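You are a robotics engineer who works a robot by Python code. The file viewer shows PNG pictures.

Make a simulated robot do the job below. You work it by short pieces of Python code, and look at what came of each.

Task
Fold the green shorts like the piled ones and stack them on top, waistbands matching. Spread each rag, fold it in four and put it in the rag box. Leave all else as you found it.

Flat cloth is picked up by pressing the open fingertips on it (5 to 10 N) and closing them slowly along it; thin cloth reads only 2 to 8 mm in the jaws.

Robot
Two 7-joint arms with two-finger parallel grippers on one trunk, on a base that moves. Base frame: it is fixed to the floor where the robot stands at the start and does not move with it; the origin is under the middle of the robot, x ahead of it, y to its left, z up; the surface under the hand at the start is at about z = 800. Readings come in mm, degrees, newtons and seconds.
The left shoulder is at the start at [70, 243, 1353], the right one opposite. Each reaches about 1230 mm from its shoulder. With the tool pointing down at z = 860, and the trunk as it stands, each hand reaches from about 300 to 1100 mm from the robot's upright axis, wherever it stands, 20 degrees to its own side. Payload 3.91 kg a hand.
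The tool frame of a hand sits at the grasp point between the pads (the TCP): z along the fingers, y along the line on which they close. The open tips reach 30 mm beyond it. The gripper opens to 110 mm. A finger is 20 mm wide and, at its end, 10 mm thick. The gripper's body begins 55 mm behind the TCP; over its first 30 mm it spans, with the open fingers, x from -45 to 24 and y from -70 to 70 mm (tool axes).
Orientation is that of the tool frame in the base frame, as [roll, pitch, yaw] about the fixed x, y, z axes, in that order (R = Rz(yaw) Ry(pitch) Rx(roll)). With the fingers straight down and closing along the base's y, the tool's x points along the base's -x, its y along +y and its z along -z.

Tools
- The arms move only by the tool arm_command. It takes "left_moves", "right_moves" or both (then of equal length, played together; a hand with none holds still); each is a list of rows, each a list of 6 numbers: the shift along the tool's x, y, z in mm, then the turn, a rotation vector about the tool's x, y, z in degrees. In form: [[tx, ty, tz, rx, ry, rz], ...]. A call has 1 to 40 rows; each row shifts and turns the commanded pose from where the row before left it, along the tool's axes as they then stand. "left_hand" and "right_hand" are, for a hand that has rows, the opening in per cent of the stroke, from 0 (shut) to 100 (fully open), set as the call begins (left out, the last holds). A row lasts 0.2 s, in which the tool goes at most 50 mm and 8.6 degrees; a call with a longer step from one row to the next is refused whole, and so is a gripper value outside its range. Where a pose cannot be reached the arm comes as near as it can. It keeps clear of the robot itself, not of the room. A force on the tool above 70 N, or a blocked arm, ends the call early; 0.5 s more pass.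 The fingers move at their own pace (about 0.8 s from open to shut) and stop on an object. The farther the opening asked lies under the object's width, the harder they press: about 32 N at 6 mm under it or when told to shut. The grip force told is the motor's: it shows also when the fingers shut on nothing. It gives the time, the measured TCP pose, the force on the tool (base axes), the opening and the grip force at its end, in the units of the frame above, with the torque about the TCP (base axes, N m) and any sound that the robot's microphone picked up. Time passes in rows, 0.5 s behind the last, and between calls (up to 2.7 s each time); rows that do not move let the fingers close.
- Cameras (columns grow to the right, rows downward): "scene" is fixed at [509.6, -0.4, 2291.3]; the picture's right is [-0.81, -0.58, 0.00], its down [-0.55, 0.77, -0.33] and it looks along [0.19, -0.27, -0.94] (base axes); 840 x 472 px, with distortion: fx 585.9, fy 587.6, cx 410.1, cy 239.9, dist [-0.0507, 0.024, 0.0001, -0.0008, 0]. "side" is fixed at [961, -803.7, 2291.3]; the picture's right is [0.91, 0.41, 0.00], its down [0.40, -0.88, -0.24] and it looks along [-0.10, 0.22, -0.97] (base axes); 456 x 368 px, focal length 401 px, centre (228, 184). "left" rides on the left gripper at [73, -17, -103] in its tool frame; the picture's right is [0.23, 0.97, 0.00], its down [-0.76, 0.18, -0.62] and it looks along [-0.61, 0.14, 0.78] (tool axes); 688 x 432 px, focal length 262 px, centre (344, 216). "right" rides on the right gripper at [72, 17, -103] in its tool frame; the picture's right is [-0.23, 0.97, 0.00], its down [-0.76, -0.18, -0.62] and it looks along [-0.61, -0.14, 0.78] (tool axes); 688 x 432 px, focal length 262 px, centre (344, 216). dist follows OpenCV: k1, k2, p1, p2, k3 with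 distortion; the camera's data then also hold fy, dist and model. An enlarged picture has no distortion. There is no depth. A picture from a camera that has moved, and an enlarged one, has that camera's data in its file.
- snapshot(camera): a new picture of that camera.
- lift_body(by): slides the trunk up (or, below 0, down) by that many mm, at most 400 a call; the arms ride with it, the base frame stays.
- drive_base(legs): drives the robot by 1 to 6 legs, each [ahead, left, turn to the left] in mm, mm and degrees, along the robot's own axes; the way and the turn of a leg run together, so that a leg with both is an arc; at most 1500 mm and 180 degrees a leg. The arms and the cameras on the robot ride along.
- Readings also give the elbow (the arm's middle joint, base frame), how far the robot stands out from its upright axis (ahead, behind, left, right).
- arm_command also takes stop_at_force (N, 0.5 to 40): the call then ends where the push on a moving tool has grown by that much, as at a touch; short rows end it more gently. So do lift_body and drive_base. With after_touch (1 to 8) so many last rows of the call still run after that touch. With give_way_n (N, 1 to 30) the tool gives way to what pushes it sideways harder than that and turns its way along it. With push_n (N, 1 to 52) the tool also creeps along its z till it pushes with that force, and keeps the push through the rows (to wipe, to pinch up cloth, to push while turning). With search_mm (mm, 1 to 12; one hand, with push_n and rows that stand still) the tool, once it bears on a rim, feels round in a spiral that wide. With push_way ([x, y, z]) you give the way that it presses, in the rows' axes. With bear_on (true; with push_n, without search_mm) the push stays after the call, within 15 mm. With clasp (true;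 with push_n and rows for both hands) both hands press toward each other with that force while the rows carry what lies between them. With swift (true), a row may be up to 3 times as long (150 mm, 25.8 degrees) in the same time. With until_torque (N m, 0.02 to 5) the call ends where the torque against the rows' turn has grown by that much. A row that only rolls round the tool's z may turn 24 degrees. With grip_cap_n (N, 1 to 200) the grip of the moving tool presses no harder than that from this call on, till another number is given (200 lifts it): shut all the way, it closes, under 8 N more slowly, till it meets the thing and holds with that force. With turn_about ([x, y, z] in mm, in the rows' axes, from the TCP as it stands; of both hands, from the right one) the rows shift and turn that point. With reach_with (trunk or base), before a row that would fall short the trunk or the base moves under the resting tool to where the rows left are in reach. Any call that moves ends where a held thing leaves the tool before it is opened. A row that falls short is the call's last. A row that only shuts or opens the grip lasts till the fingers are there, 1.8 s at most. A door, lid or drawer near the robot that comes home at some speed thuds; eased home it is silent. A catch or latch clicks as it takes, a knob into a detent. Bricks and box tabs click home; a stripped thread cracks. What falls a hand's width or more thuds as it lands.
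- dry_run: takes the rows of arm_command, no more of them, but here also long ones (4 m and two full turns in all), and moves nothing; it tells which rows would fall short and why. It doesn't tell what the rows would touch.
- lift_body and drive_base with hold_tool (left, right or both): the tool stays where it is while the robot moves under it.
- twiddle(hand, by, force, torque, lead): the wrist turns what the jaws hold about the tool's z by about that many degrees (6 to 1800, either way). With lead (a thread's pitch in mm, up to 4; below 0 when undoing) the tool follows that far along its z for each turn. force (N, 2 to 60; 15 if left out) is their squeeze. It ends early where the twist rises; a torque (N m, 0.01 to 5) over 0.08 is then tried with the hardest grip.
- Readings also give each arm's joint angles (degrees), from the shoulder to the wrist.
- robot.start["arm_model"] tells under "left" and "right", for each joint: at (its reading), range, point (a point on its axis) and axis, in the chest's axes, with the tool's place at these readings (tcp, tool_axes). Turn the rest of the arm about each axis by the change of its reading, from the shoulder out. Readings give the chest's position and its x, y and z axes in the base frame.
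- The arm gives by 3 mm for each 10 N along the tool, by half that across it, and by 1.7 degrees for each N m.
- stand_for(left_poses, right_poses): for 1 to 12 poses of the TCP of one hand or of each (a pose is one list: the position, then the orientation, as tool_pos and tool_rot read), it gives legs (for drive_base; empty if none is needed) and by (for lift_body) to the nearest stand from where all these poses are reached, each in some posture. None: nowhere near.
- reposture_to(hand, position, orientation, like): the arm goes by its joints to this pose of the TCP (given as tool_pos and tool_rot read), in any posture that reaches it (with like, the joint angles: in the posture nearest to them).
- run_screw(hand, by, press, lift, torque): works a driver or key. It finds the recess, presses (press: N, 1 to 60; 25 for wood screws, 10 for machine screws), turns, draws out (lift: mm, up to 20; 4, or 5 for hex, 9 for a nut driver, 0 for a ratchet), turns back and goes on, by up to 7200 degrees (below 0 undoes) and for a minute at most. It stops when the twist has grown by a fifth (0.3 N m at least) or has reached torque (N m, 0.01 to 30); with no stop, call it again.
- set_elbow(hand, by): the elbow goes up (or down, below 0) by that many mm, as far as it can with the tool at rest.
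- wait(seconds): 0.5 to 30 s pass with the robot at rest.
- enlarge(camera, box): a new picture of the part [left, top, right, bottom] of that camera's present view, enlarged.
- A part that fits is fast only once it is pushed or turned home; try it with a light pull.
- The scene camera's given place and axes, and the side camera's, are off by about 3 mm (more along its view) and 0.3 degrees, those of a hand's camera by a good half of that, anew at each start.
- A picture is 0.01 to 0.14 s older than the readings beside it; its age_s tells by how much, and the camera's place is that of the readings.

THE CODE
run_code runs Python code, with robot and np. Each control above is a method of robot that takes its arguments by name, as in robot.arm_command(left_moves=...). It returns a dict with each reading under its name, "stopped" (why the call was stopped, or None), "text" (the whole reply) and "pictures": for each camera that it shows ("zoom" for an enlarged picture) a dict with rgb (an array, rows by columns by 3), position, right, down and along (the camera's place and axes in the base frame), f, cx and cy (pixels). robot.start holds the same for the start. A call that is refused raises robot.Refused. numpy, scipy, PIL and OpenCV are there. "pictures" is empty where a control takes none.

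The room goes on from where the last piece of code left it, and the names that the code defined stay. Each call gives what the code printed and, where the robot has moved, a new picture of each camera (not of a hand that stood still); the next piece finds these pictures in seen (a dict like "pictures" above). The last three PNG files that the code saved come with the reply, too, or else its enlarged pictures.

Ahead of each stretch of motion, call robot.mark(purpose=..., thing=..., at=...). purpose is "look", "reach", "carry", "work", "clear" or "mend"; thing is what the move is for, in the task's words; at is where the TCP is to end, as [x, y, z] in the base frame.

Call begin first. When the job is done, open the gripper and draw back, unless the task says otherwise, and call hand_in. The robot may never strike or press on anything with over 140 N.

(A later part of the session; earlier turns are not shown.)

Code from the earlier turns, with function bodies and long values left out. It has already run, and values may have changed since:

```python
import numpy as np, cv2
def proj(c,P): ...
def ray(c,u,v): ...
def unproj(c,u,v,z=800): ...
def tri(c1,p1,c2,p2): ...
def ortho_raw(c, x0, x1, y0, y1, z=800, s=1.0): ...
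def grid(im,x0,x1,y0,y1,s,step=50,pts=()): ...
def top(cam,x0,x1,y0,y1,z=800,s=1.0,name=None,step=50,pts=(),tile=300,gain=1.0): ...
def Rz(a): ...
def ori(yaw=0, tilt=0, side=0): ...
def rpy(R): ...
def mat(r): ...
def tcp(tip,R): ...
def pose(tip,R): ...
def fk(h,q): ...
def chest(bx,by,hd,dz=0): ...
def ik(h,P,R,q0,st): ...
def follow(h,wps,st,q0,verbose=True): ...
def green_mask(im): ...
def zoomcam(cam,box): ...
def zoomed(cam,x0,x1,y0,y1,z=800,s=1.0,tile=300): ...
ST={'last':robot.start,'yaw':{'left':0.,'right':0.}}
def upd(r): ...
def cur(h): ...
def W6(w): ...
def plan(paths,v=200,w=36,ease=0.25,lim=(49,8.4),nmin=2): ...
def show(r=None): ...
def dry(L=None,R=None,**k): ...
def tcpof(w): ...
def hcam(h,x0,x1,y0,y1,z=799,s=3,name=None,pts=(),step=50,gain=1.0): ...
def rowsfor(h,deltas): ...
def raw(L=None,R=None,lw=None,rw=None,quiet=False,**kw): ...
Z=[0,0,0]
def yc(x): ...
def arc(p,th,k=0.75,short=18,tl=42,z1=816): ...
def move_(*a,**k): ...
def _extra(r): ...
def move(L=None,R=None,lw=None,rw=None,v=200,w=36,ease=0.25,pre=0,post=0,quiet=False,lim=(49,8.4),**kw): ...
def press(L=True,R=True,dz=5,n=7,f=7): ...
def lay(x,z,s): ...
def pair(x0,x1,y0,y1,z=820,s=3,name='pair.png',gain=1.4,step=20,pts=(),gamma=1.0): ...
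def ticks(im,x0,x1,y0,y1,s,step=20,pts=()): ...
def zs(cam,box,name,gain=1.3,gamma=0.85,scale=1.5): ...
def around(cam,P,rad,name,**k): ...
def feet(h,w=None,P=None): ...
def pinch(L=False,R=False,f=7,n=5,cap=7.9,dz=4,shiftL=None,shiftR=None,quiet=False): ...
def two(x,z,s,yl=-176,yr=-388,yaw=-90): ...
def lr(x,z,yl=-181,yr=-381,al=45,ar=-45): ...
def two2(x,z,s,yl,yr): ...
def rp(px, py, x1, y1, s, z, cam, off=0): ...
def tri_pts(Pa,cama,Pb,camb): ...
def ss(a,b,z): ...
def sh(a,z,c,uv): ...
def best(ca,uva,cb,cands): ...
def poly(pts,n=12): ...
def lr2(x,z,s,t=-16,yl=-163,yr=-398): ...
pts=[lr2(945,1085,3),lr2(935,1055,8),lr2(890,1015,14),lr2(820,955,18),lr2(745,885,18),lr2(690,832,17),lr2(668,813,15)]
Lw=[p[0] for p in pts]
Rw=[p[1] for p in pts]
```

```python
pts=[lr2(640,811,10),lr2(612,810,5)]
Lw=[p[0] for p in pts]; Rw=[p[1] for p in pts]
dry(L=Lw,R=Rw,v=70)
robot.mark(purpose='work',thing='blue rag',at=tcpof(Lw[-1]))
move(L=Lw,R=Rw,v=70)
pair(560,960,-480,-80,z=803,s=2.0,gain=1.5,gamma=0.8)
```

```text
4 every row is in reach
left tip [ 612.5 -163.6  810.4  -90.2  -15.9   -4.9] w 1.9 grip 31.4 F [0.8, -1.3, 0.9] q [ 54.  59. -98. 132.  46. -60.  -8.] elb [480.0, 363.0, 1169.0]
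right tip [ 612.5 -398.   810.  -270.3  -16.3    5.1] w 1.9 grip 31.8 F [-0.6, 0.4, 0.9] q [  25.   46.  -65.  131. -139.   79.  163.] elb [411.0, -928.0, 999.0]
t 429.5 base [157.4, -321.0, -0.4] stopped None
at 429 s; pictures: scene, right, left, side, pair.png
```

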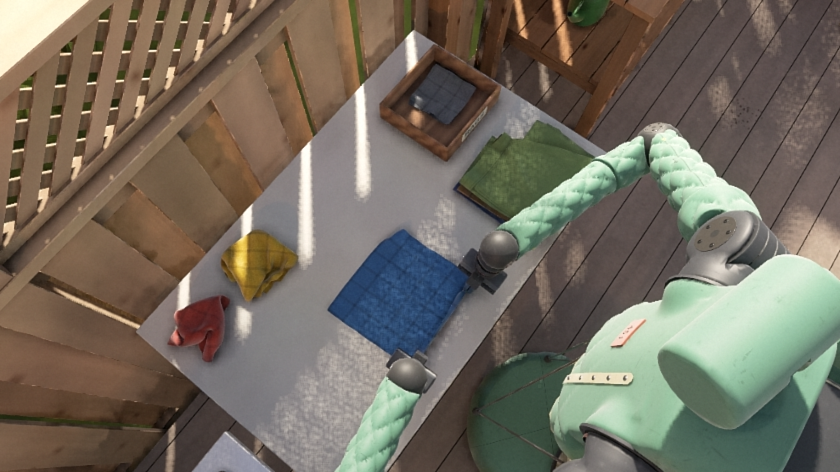

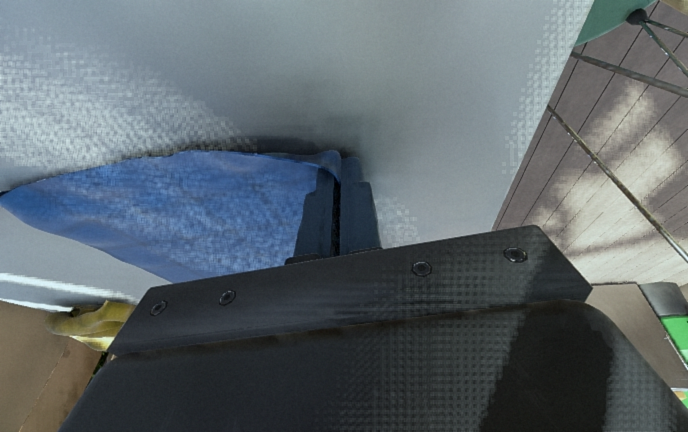

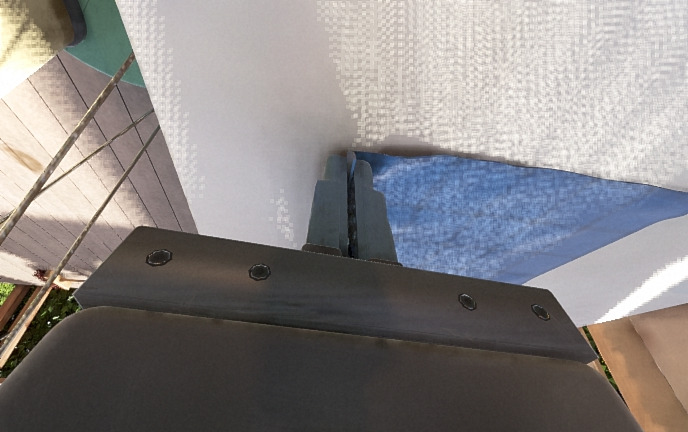

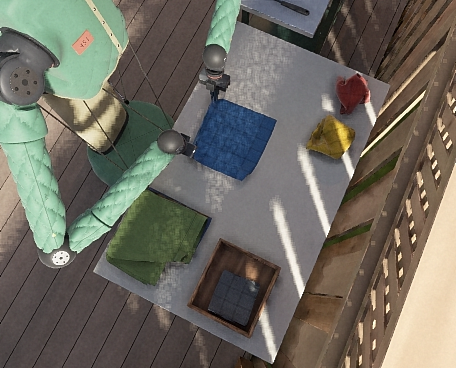

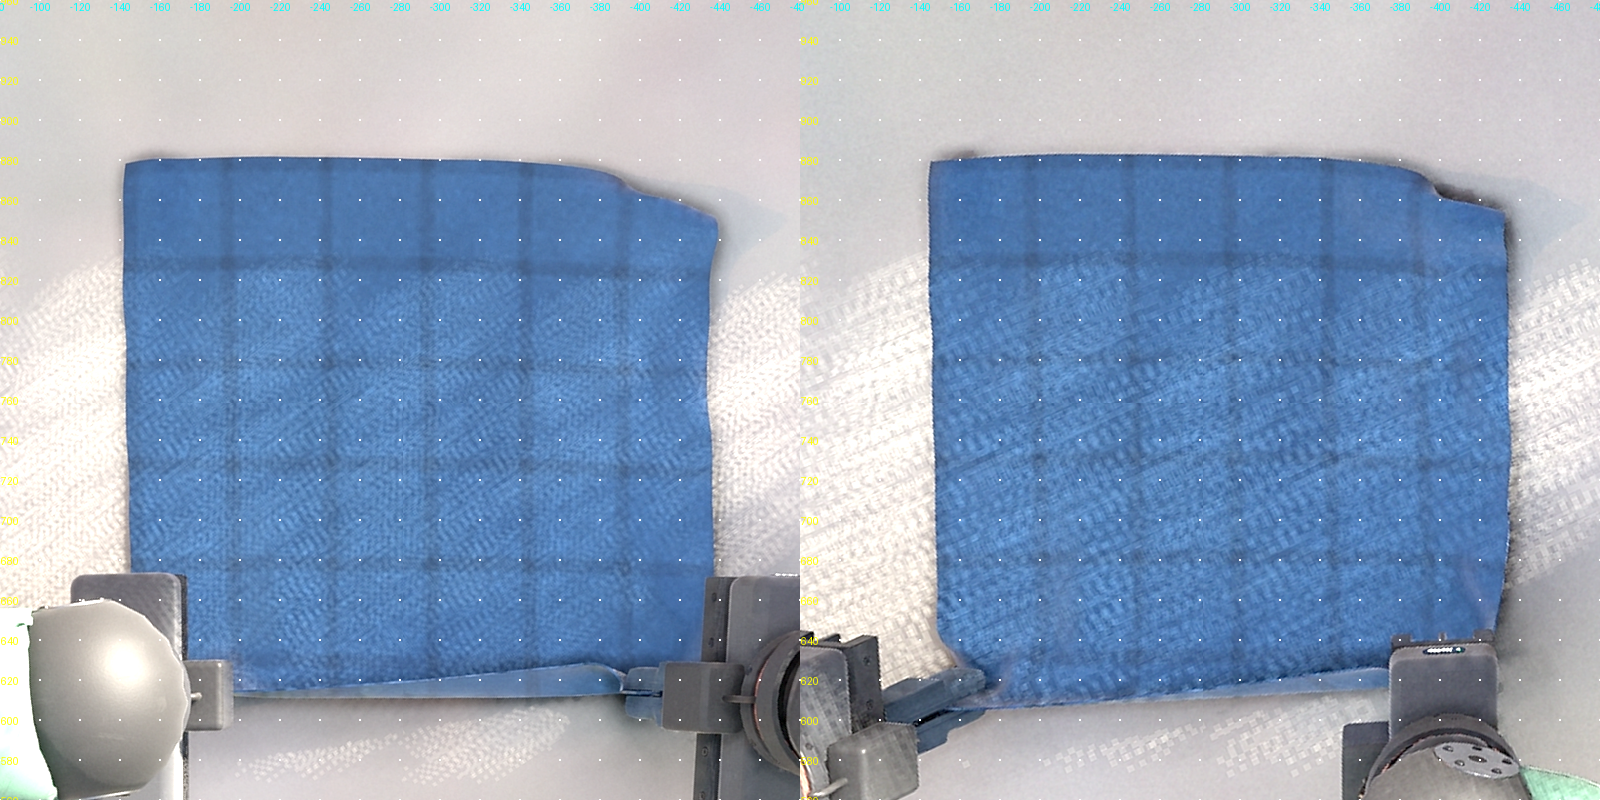

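```python
pts=[lr2(580,809,2)]
Lw=[p[0] for p in pts]; Rw=[p[1] for p in pts]
dry(L=Lw,R=Rw,v=60)
robot.mark(purpose='work',thing='blue rag',at=tcpof(Lw[-1]))
move(L=Lw,R=Rw,v=60)
pair(520,920,-480,-80,z=803,s=2.0,gain=1.5,gamma=0.8)
```

```text
3 every row is in reach
left tip [ 580.3 -162.5  809.1  -89.9  -16.    -2.1] w 1.9 grip 32.5 F [0.8, -1.5, 1.5] q [ 53.  60. -98. 134.  47. -60.  -8.] elb [471.0, 368.0, 1167.0]
right tip [ 579.6 -397.5  809.5 -269.8  -15.8    1.7] w 1.9 grip 32.0 F [-0.7, 0.6, 1.1] q [  25.   46.  -66.  133. -137.   80.  164.] elb [405.0, -931.0, 999.0]
t 430.4 base [157.4, -321.0, -0.4] stopped None
at 430 s; pictures: scene, right, left, side, pair.png
```

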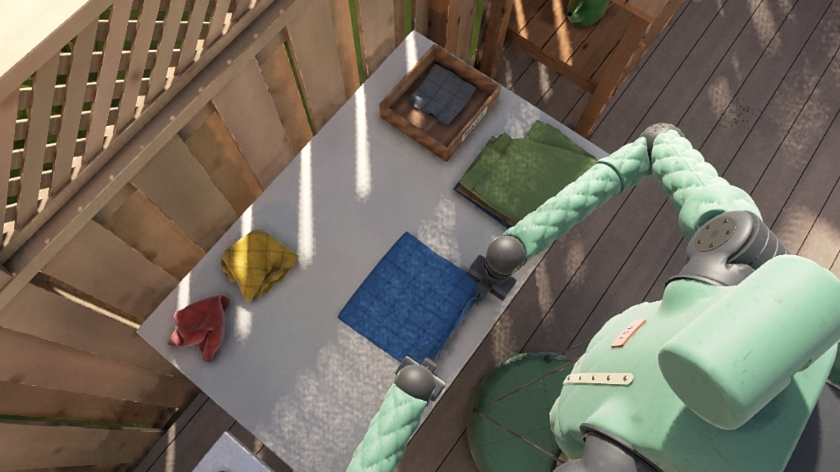

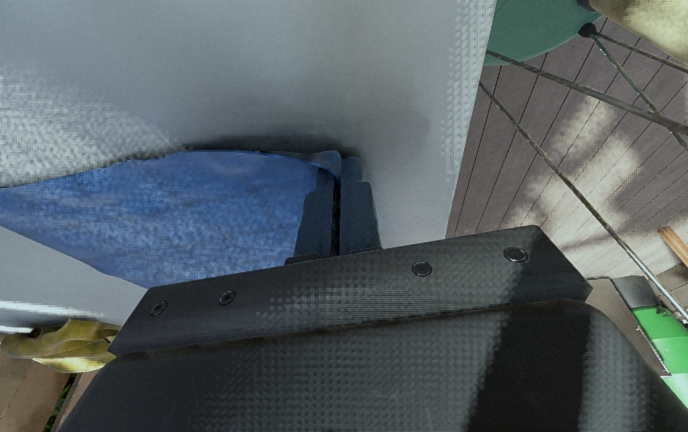

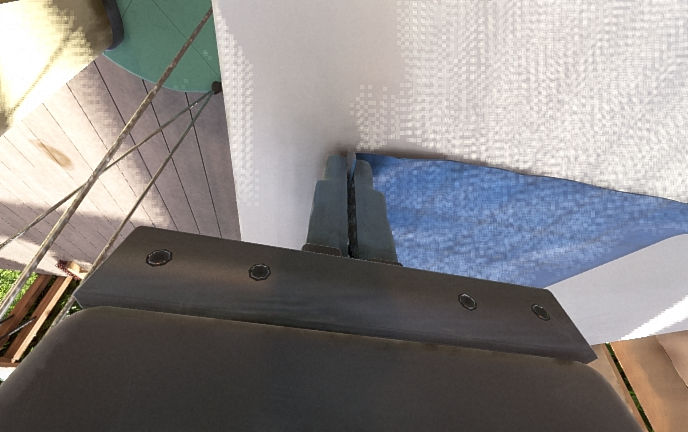

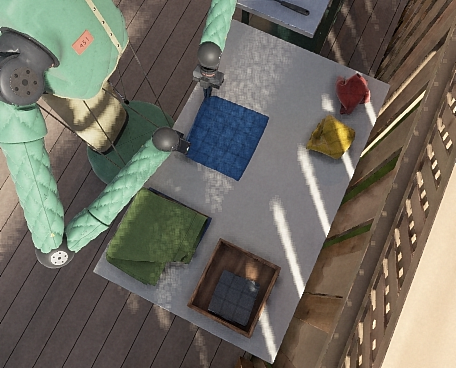

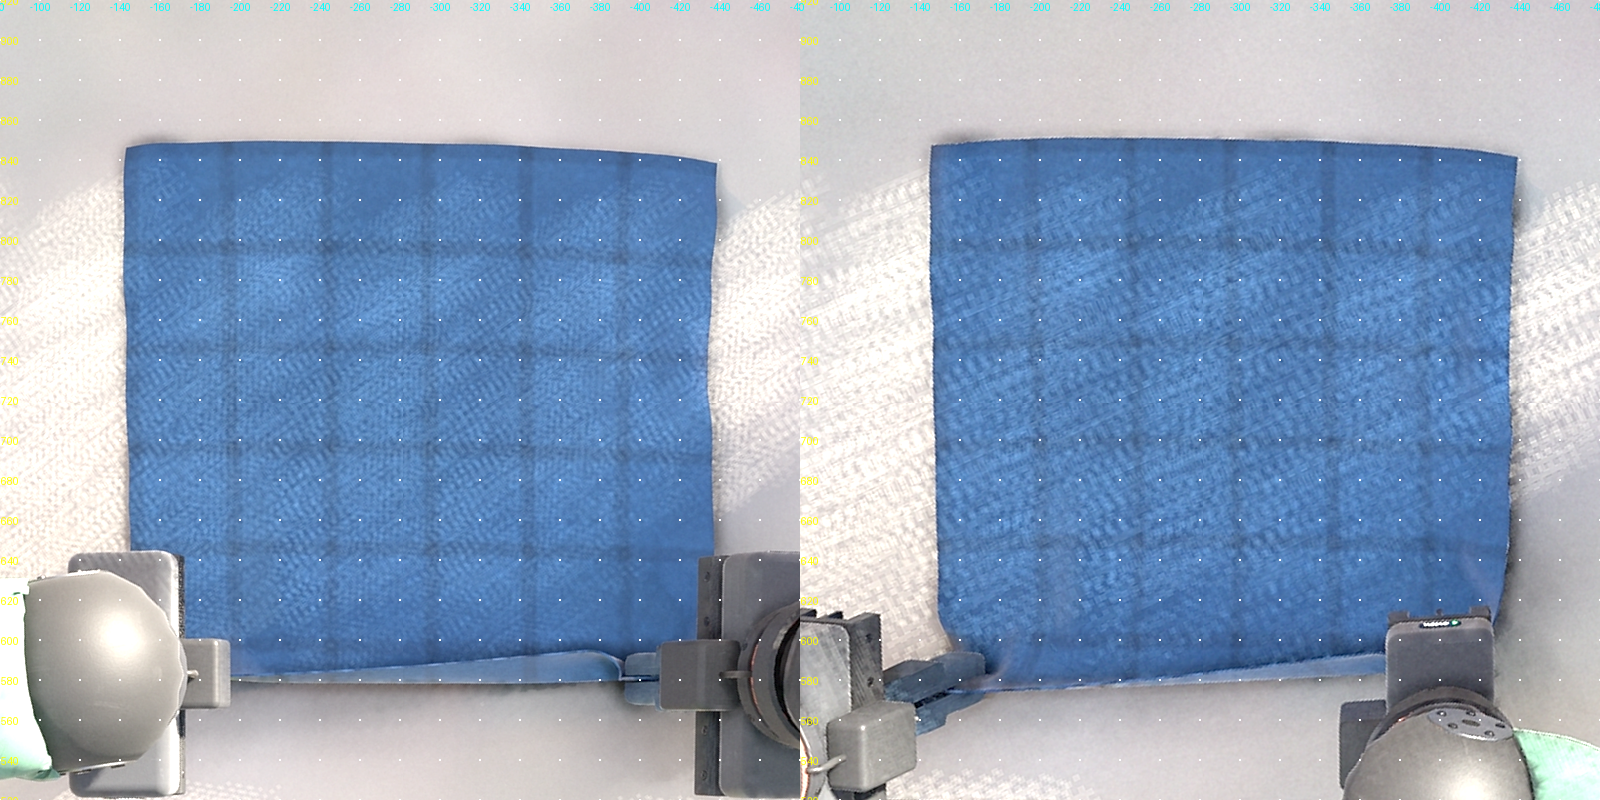

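```python
Lw=[[562,-160,810,-90,-15,-1],[555,-150,830,-90,-13,0],[600,-140,875,-90,-7,0],[685,-150,870,-90,0,0]]
Rw=[[562,-401,810,-270,-15,1],[555,-412,830,-269,-13,0],[600,-430,875,-268,-7,0],[685,-425,870,-270,0,0]]
dry(L=Lw,R=Rw,v=130)
robot.mark(purpose='clear',thing='blue rag',at=tcpof(Lw[-1]))
move(L=Lw,R=Rw,lw=26,rw=26,pre=2,v=130)
pair(510,890,-470,-110,z=802,s=2.2,gain=1.5,gamma=0.8)
```

```text
8 every row is in reach
left tip [ 684.5 -149.6  869.9  -89.9   -0.1   -0. ] w 25.9 grip 0.0 F [0.9, -0.5, -0.4] q [ 65.  52. -95. 128.  61. -80. -10.] elb [554.0, 324.0, 1197.0]
right tip [ 685.5 -425.7  870.  -270.    -0.3    0.1] w 25.9 grip 0.1 F [-0.5, -0.7, -0.1] q [  38.   41.  -65.  126. -128.  100.  163.] elb [504.0, -892.0, 1025.0]
t 433.6 base [157.4, -321.0, -0.4] stopped None
at 434 s; pictures: scene, right, left, side, pair.png
```

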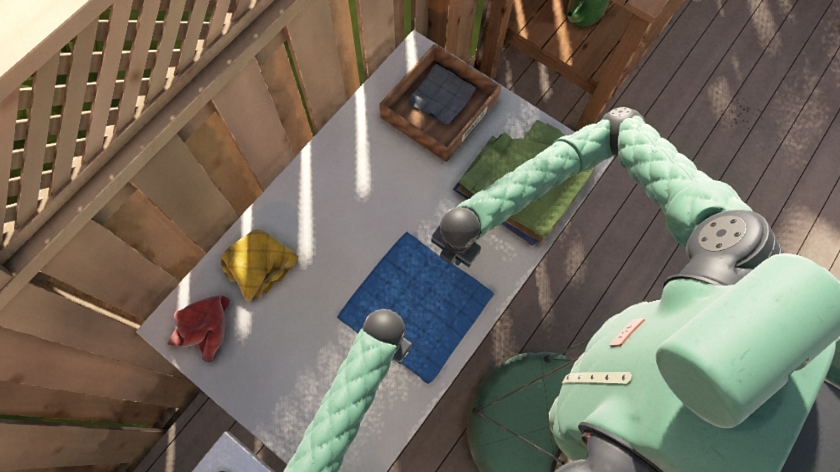

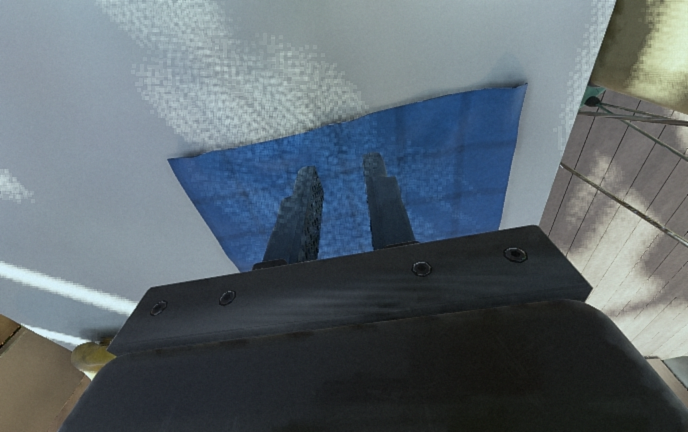

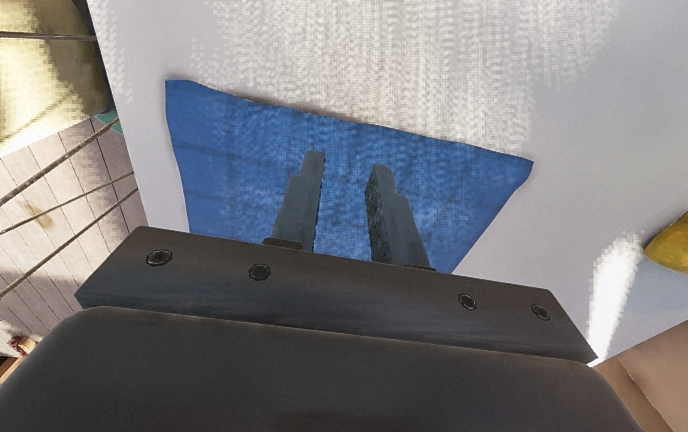

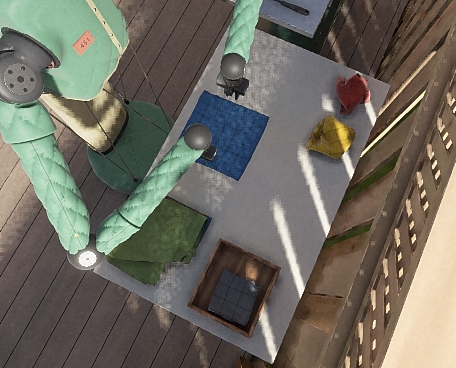

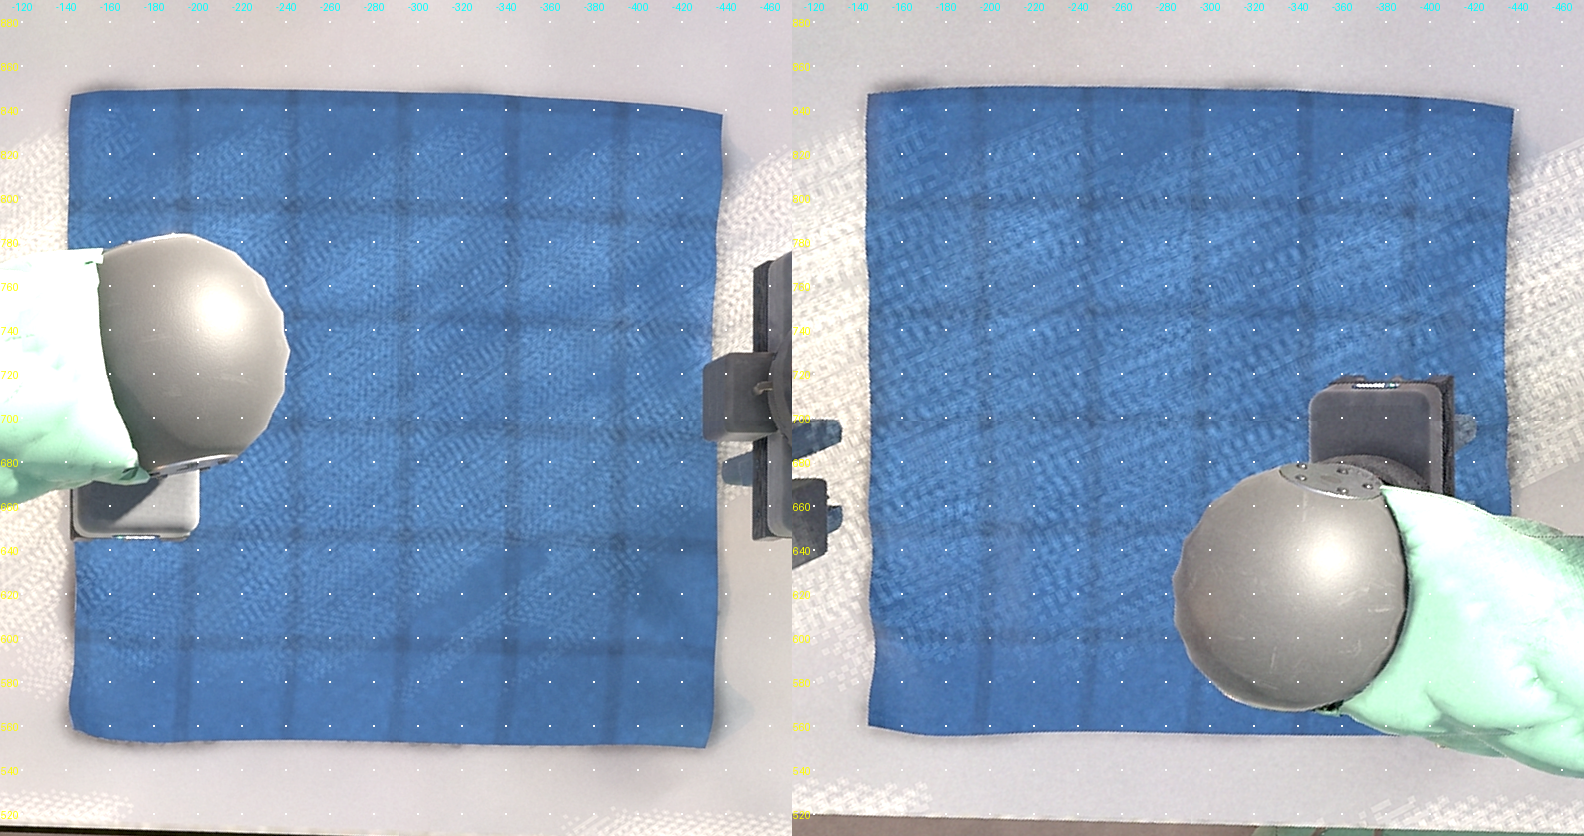

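```python
a=[np.array(unproj(seen['left'],*uv,802)) for uv in [(165,80),(533,161)]]
b=[np.array(unproj(seen['right'],*uv,802)) for uv in [(167,158),(526,83)]]
print(np.round(a,1),np.round(b,1))
xl=(a[0][0]+a[1][0])/2; xr=(b[0][0]+b[1][0])/2; print(xl,xr)
xl=np.clip(xl,699,704); xr=np.clip(xr,692,698)
def fold1_pinch(xl,yl,xr,yr,al=-90,ar=-270):
    Lw=[[xl,yl,835,al,0,0],[xl,yl,809.5,al,0,0]]; Rw=[[xr,yr,835,ar,0,0],[xr,yr,809.5,ar,0,0]]
    move(L=Lw,R=Rw,lw=50,rw=50,v=100,quiet=True)
    pinch(L=True,R=True,quiet=True)
    raw(L=[Z]*2,R=[Z]*2,lw=0,rw=0,grip_cap_n=30)
robot.mark(purpose='reach',thing='blue rag',at=tcpof([xl,-165,802,-90,0,0]))
fold1_pinch(xl,-165,xr,-415,-91,-271)
```

```text
[[ 555.5 -143.3  802. ]
 [ 845.7 -138.8  802. ]] [[ 835.8 -435.9  802. ]
 [ 554.3 -428.8  802. ]]
700.612615127076 695.0523741952984
pressed [('left', np.float64(801.6), [-0.5, 0.2, 6.6]), ('right', np.float64(801.5), [-0.4, -0.8, 7.6])]
left tip [ 700.2 -165.7  801.5  -90.9    0.1   -0. ] w 2.6 grip 31.7 F [0.6, -0.7, 9.2] q [ 61.  48. -98. 121.  57. -76. -12.] elb [568.0, 298.0, 1165.0]
right tip [ 695.1 -414.6  801.6 -270.9    0.2    0.2] w 2.6 grip 32.2 F [-1.2, -0.7, 8.8] q [  35.   38.  -68.  120. -134.   96.  161.] elb [494.0, -875.0, 1001.0]
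t 441.7 base [157.4, -321.0, -0.4] stopped None
at 442 s; pictures: scene, right, left, side
```

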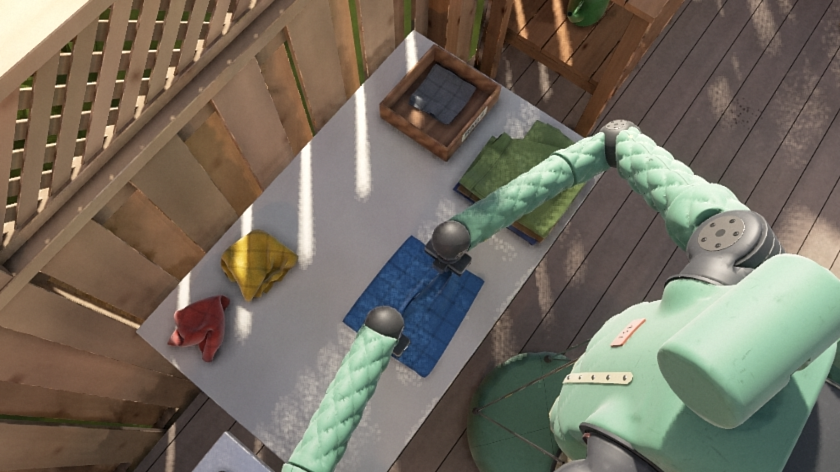

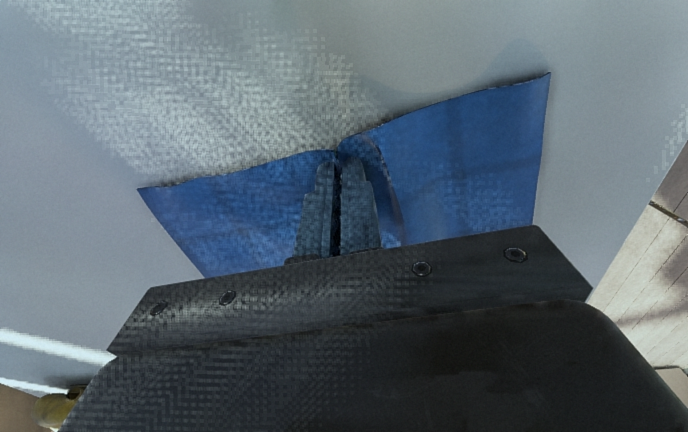

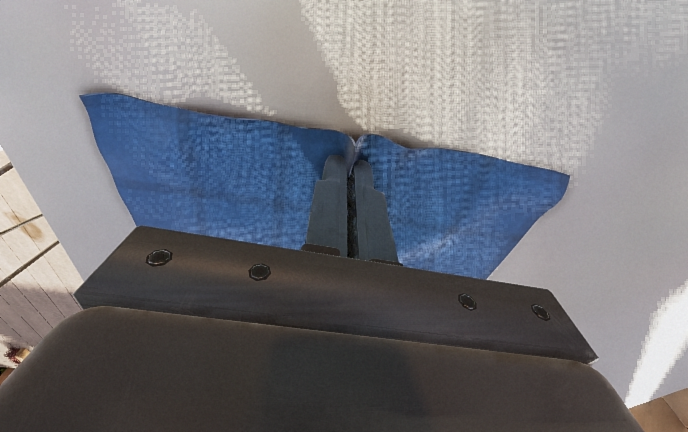

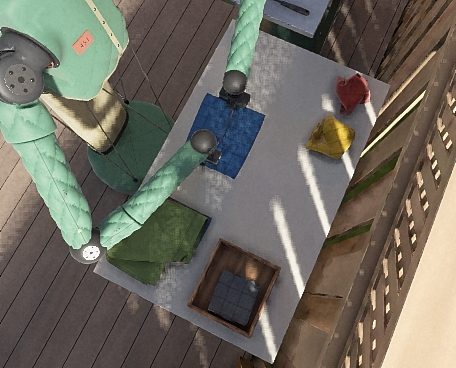

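```python
def f1(x,z,s,yl=-166,yr=-414): return [x,yl,z,-90,0,s],[x,yr,z,-270,0,-s]
pts=[f1(698,850,5),f1(698,905,15),f1(698,948,25)]
Lw=[p[0] for p in pts]; Rw=[p[1] for p in pts]
pts=[f1(718,925,25),f1(763,908,25),f1(815,874,22),f1(858,836,18),f1(895,813,15)]
Lw2=[p[0] for p in pts]; Rw2=[p[1] for p in pts]
dry(L=Lw+Lw2,R=Rw+Rw2,v=120)
robot.mark(purpose='work',thing='blue rag',at=tcpof(Lw2[-1]))
move(L=Lw,R=Rw,v=120,quiet=True)
print(ST['last']['left_grip'] if 'left_grip' in ST['last'] else '', [k for k in ST['last'] if 'open' in k or 'width' in k])
show()
move(L=Lw2,R=Rw2,v=110)
pair(680,980,-480,-100,z=803,s=2.1,gain=1.5,gamma=0.8)
```

```text
17 every row is in reach
OFF right [ 0.8 -0.4 -3.1  0.1  0.2 -0.1]
 ['left_width', 'right_width']
left tip [ 698.5 -165.5  945.3  -90.    -0.1   25.1] w 2.6 grip 32.7 F [0.3, -0.6, -0.2] q [ 70.  48. -90. 119.  94. -91. -19.] elb [596.0, 294.0, 1218.0]
right tip [ 698.8 -414.4  944.9 -269.9    0.2  -25.1] w 2.6 grip 32.7 F [-0.1, -0.5, 0.4] q [ 52.  38. -69. 117. -94. 106. 166.] elb [586.0, -871.0, 1091.0]
t 444.1 base [157.4, -321.0, -0.4] stopped None
left tip [ 895.4 -166.3  812.8  -90.1    0.2   15. ] w 2.2 grip 31.4 F [0.0, -0.5, -0.3] q [ 67.  37. -92.  90.  83. -83. -36.] elb [649.0, 213.0, 1178.0]
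right tip [ 894.1 -413.7  812.3 -270.3   -0.4  -15.2] w 2.6 grip 31.6 F [-0.1, -0.8, 0.5] q [  58.   31.  -79.   88. -104.   91.  146.] elb [641.0, -810.0, 1108.0]
t 447.5 base [157.4, -321.0, -0.4] stopped None
at 448 s; pictures: scene, right, left, side, pair.png
```

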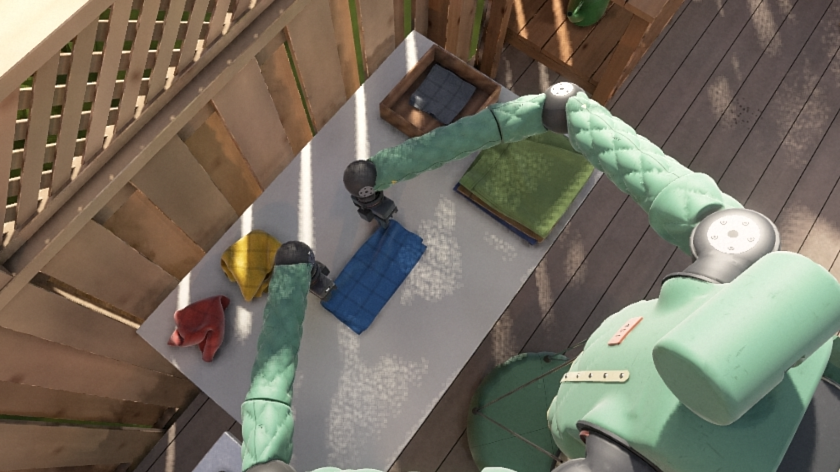

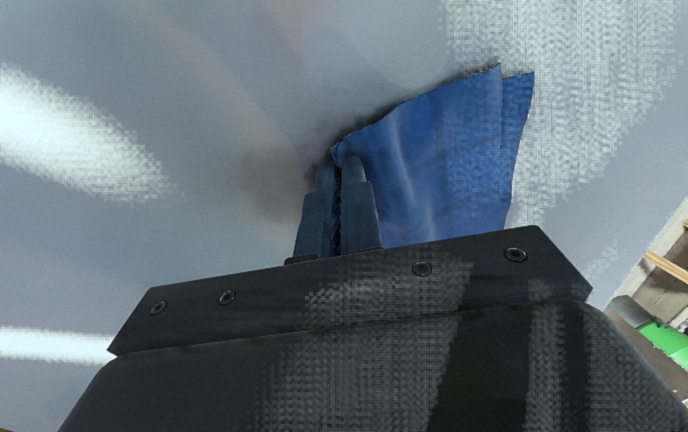

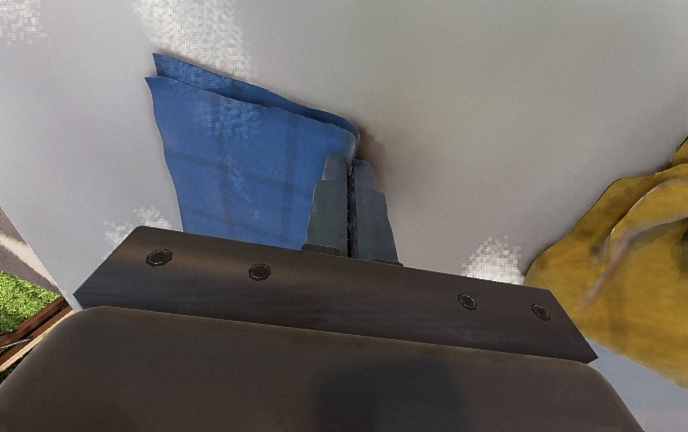

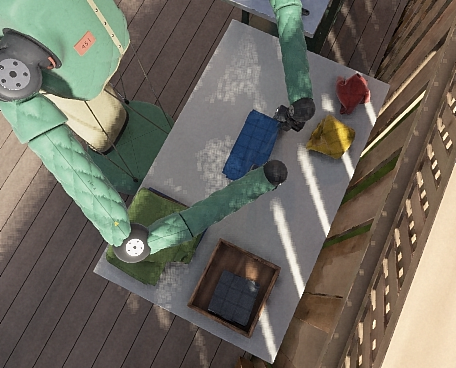

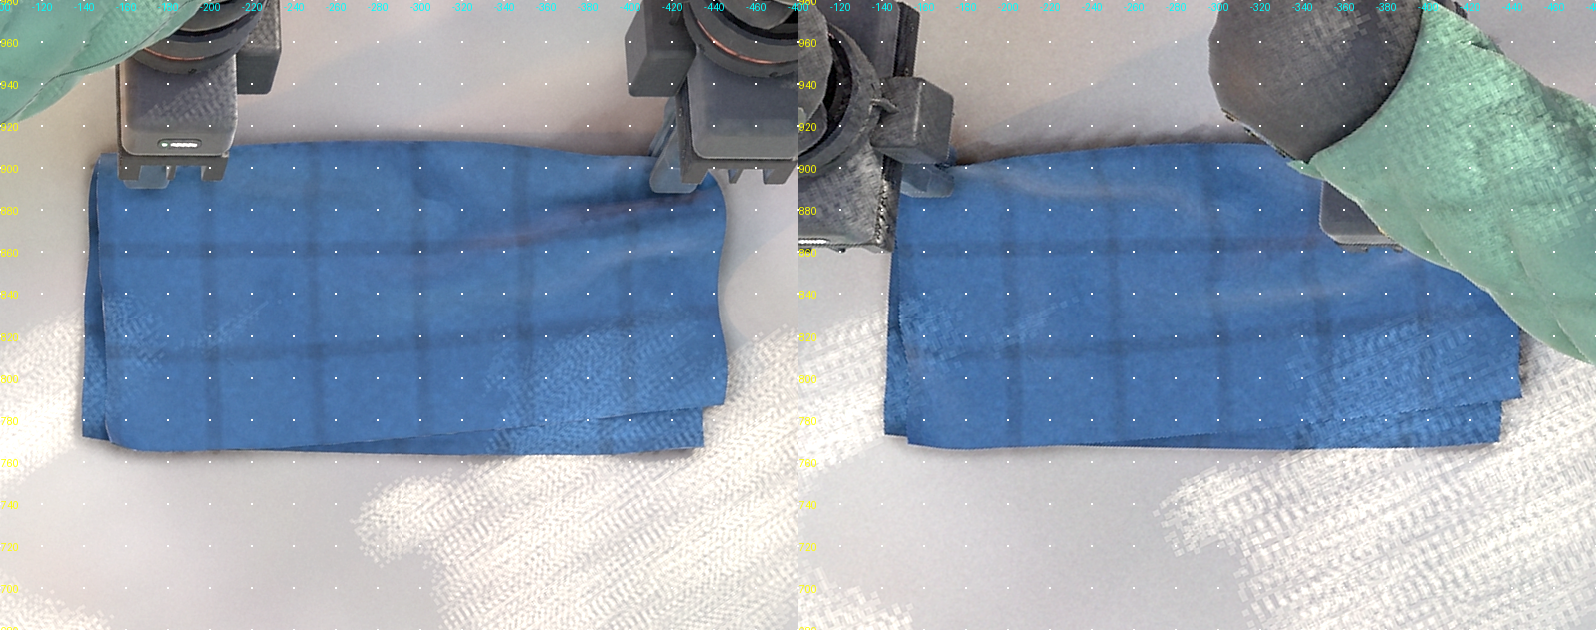

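```python
Lw=[[897,-166,817,-90,0,15],[905,-160,855,-88,0,10],[880,-100,905,-70,0,3],[840,-30,935,-50,0,0]]
Rw=[[896,-414,816,-270,0,-15],[903,-416,855,-266,0,-10],[880,-440,885,-240,0,-3],[850,-470,900,-215,0,0]]
robot.mark(purpose='clear',thing='blue rag',at=tcpof(Rw[-1]))
move(L=Lw,R=Rw,lw=24,rw=30,pre=2,v=180,w=42)
pair(720,960,-470,-110,z=803,s=2.3,gain=1.5,gamma=0.8)
```

```text
left tip [839.6 -29.5 934.8 -50.2  -0.2   0.2] w 24.3 grip 0.2 F [0.4, -0.4, -0.4] q [ 70.  58. -88. 114.  74. -80.   6.] elb [527.0, 360.0, 1249.0]
right tip [ 850.2 -469.8  901.1 -215.     0.3   -0.1] w 30.4 grip 0.1 F [-0.1, -0.8, 0.6] q [  65.   43.  -84.  110. -112.   85.  101.] elb [607.0, -910.0, 1182.0]
t 451.3 base [157.4, -321.0, -0.4] stopped None
at 451 s; pictures: scene, right, left, side, pair.png
```

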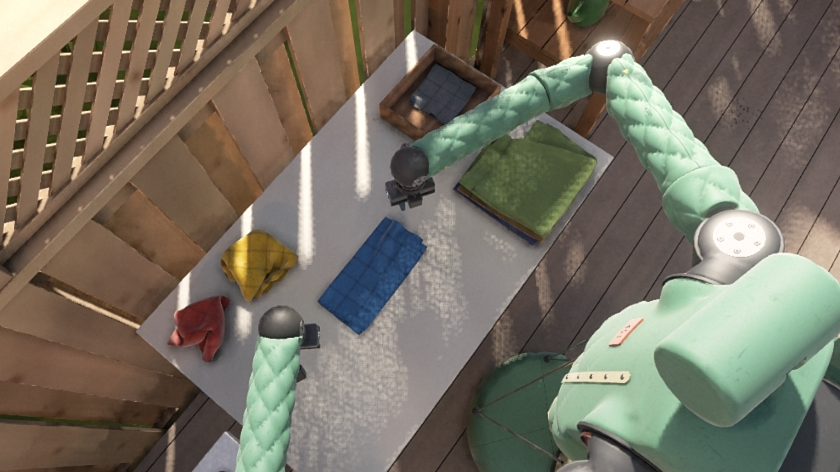

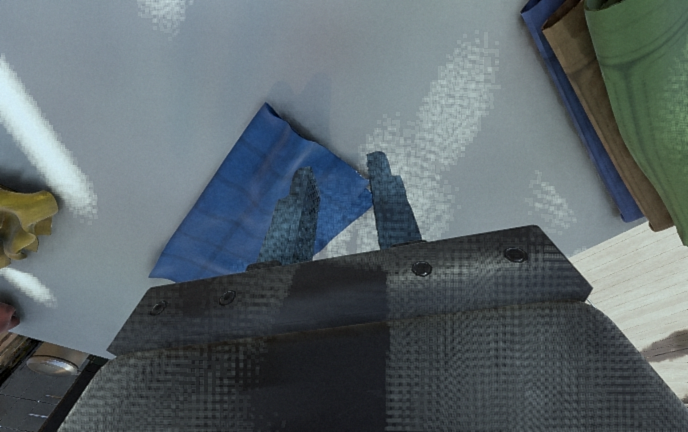

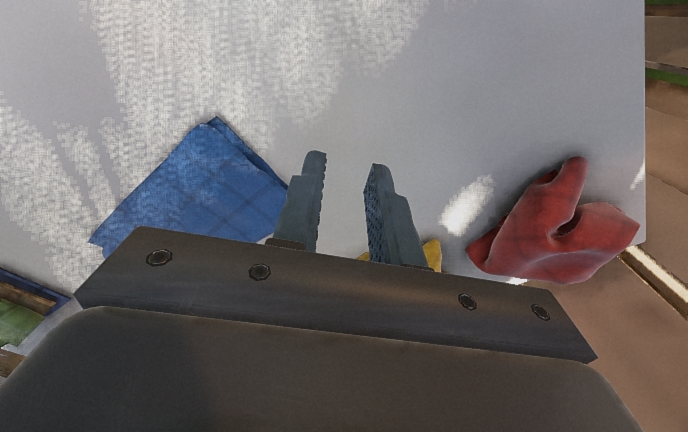

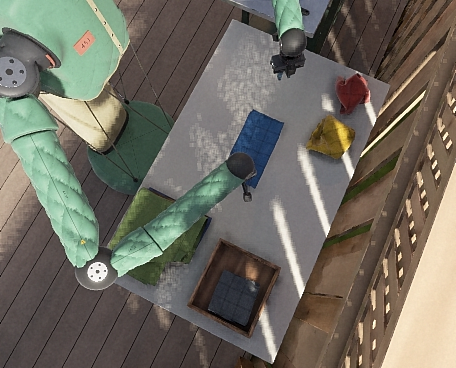

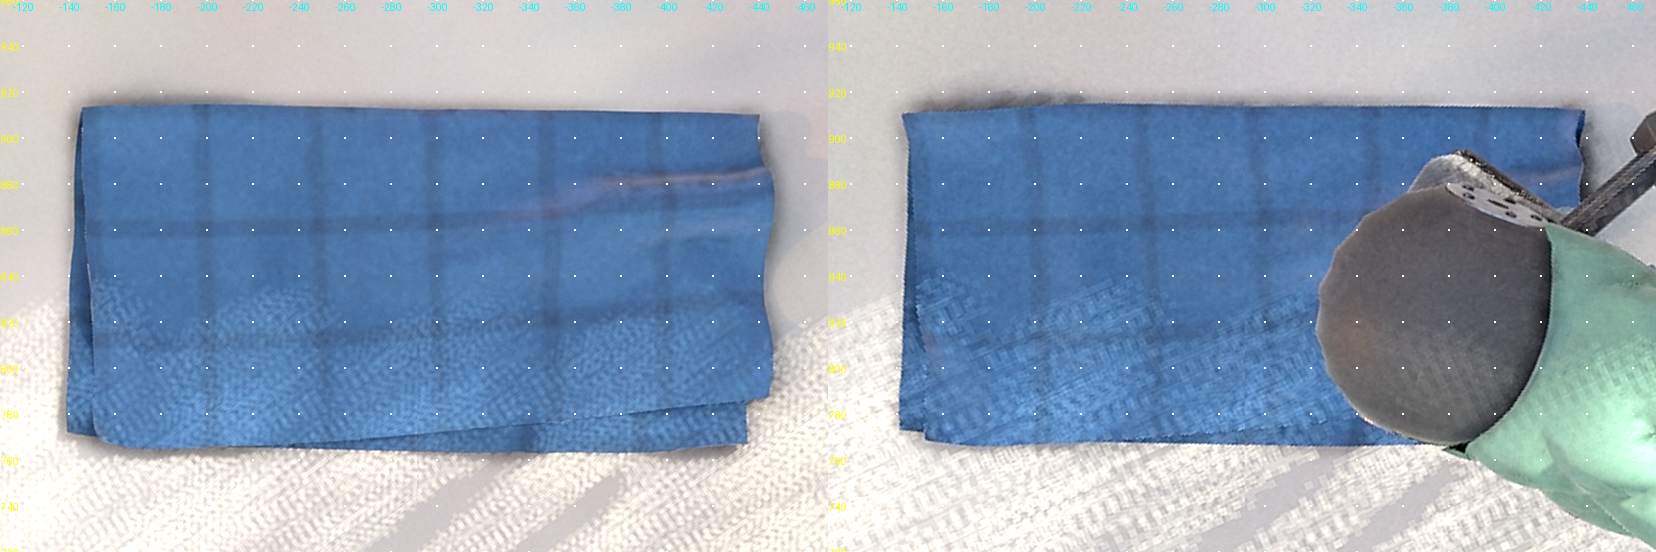

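```python
Rw=[[864,-432,850,-255,0,0],[868,-420,825,-269,0,0],[868,-420,811,-270,0,0]]
robot.mark(purpose='work',thing='blue rag',at=tcpof(Rw[-1]))
move(R=Rw,rw=56,v=150,w=42,quiet=True)
raw(R=[[0,0,-4]]+[Z]*4,push_n=5,quiet=True)
print(cur('right').round(1),ST['last']['right_ft_force'])
raw(R=[[-3,0,0]]*3+[Z],rw=76,push_n=4,quiet=True)
Rw=[[859,-420,818,-270,0,0],[850,-380,860,-235,0,0],[840,-300,870,-183,0,0]]
robot.mark(purpose='reach',thing='blue rag',at=tcpof([840,-291,802,-180,0,0]))
move(R=Rw,v=160,w=42)
pair(720,960,-470,-110,z=803,s=2.3,gain=1.5,gamma=0.8)
hcam('right',740,940,-460,-120,z=803,s=3,step=20,gain=1.5);
```

```text
[ 867.3 -420.2  802.7 -269.6    0.2   -0.1] [-0.7, -1.7, 4.3]
left tip [839.8 -29.4 934.4 -50.3  -0.2   0.2] w 24.3 grip 0.1 F [0.4, -0.7, -0.5] q [ 70.  58. -88. 114.  74. -80.   6.] elb [528.0, 360.0, 1250.0]
right tip [ 839.6 -300.   869.7 -183.1    0.     0.1] w 76.5 grip 0.1 F [-0.5, -0.9, 0.0] q [  66.   27.  -90.  103. -113.   84.   80.] elb [683.0, -778.0, 1158.0]
t 460.7 base [157.4, -321.0, -0.4] stopped None
at 461 s; pictures: scene, right, side, pair.png, h_right.png
```

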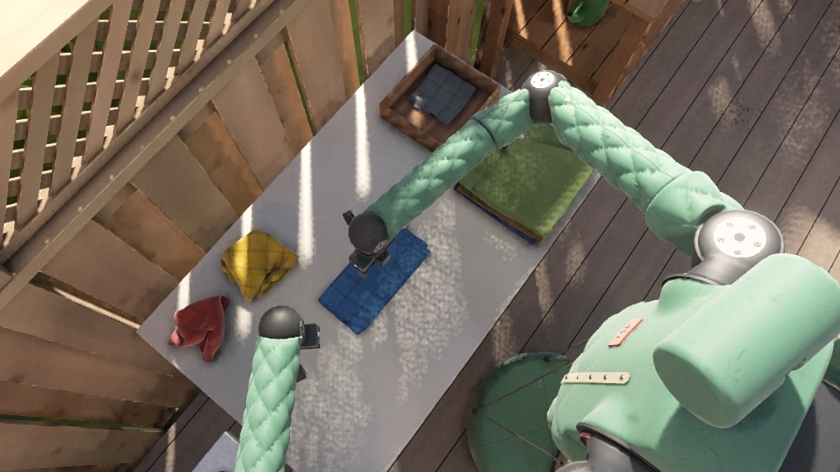

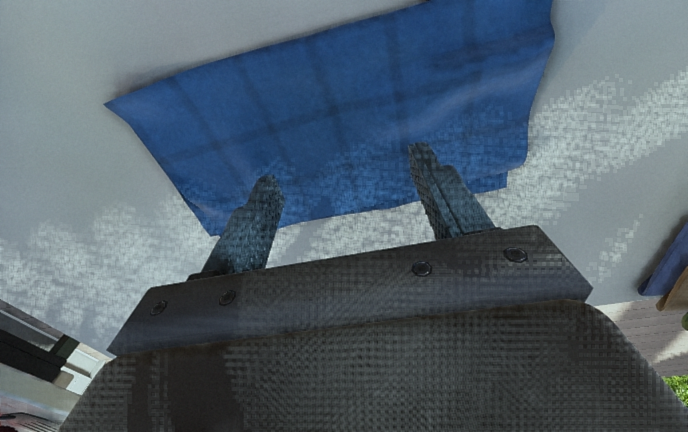

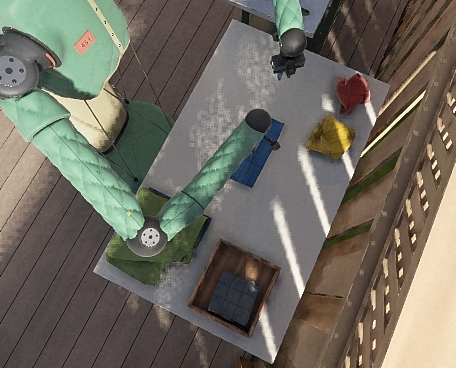

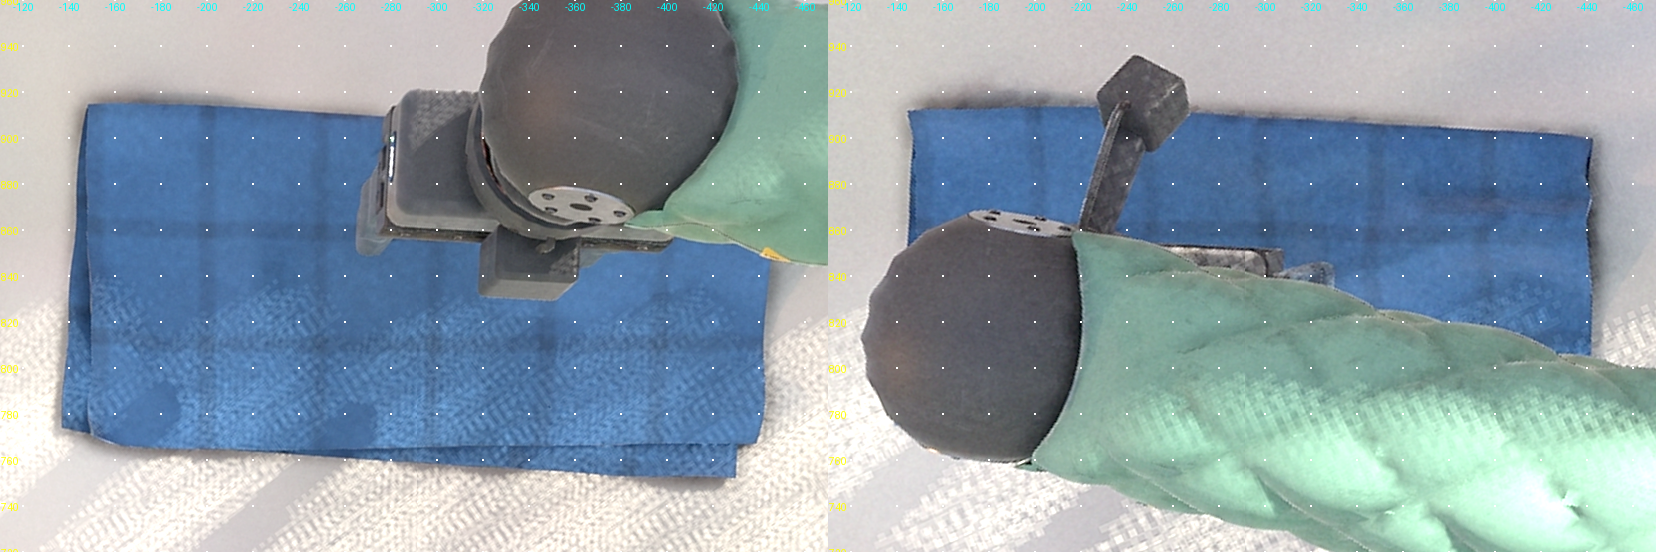

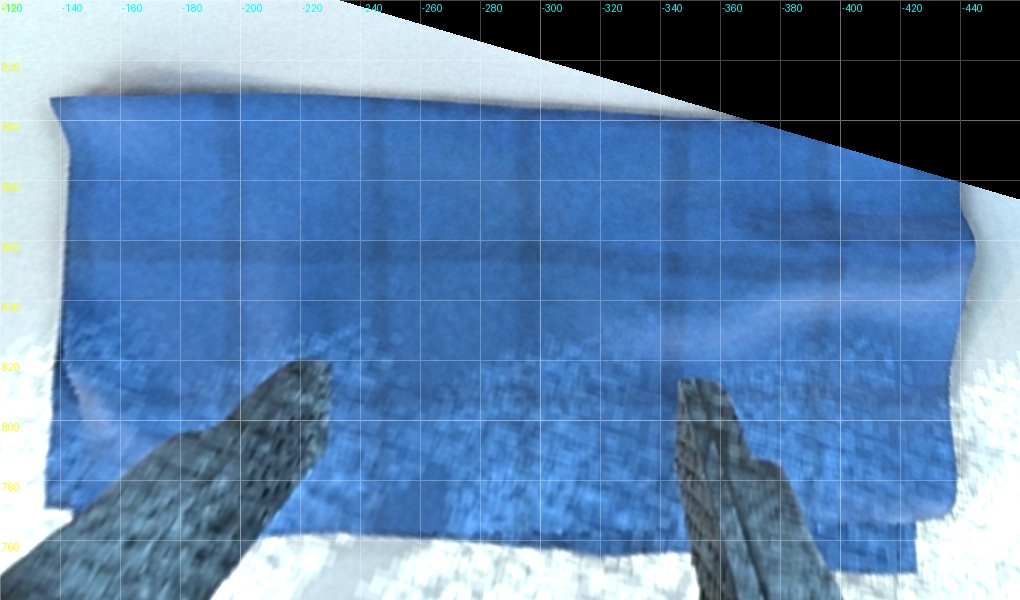

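```python
def fold2_pinch(x,y,yaw,thing):
    Rw=[[x,y,835,yaw,0,0],[x,y,811,yaw,0,0]]
    robot.mark(purpose='reach',thing=thing,at=tcpof(Rw[-1]))
    move(R=Rw,rw=56,v=100,quiet=True)
    pinch(R=True,f=8,quiet=True)
    raw(R=[Z,Z],rw=0,grip_cap_n=30)
    robot.mark(purpose='work',thing=thing,at=tcpof([x,y,965,yaw,0,0]))
    move(R=[[x,y,872,yaw,0,0]],v=100)
fold2_pinch(836,-290,-182,'blue rag')
c1=around('scene',[[836,-290,870],[760,-160,800],[910,-420,800]],40,'a.png',gain=1.6,gamma=0.8)
cl=zs('left',[60,60,320,290],'b.png',gain=1.6,gamma=0.8,scale=1.3)
```

```text
pressed [('right', np.float64(801.9), [-1.0, -2.0, 8.9])]
left tip [839.7 -29.3 934.5 -50.3  -0.2   0.2] w 24.3 grip 0.0 F [0.5, -0.6, -0.4] q [ 70.  58. -88. 113.  74. -80.   6.] elb [528.0, 359.0, 1250.0]
right tip [ 836.2 -289.9  801.9 -181.8    0.2   -0. ] w 10.6 grip 32.0 F [-0.4, -1.7, 8.7] q [  63.   25.  -93.   98. -117.   80.   78.] elb [677.0, -759.0, 1128.0]
t 468.5 base [157.4, -321.0, -0.4] stopped None
left tip [839.8 -29.2 934.4 -50.3  -0.2   0.2] w 24.3 grip 0.0 F [0.4, -0.8, -0.4] q [ 70.  58. -88. 114.  74. -80.   6.] elb [528.0, 360.0, 1250.0]
right tip [ 835.8 -289.5  869.4 -181.8    0.1   -0. ] w 10.2 grip 31.7 F [-0.8, -0.8, 0.2] q [  66.   26.  -90.  103. -114.   84.   80.] elb [686.0, -769.0, 1157.0]
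t 469.7 base [157.4, -321.0, -0.4] stopped None
at 470 s; pictures: scene, right, side, a.png, b.png
```

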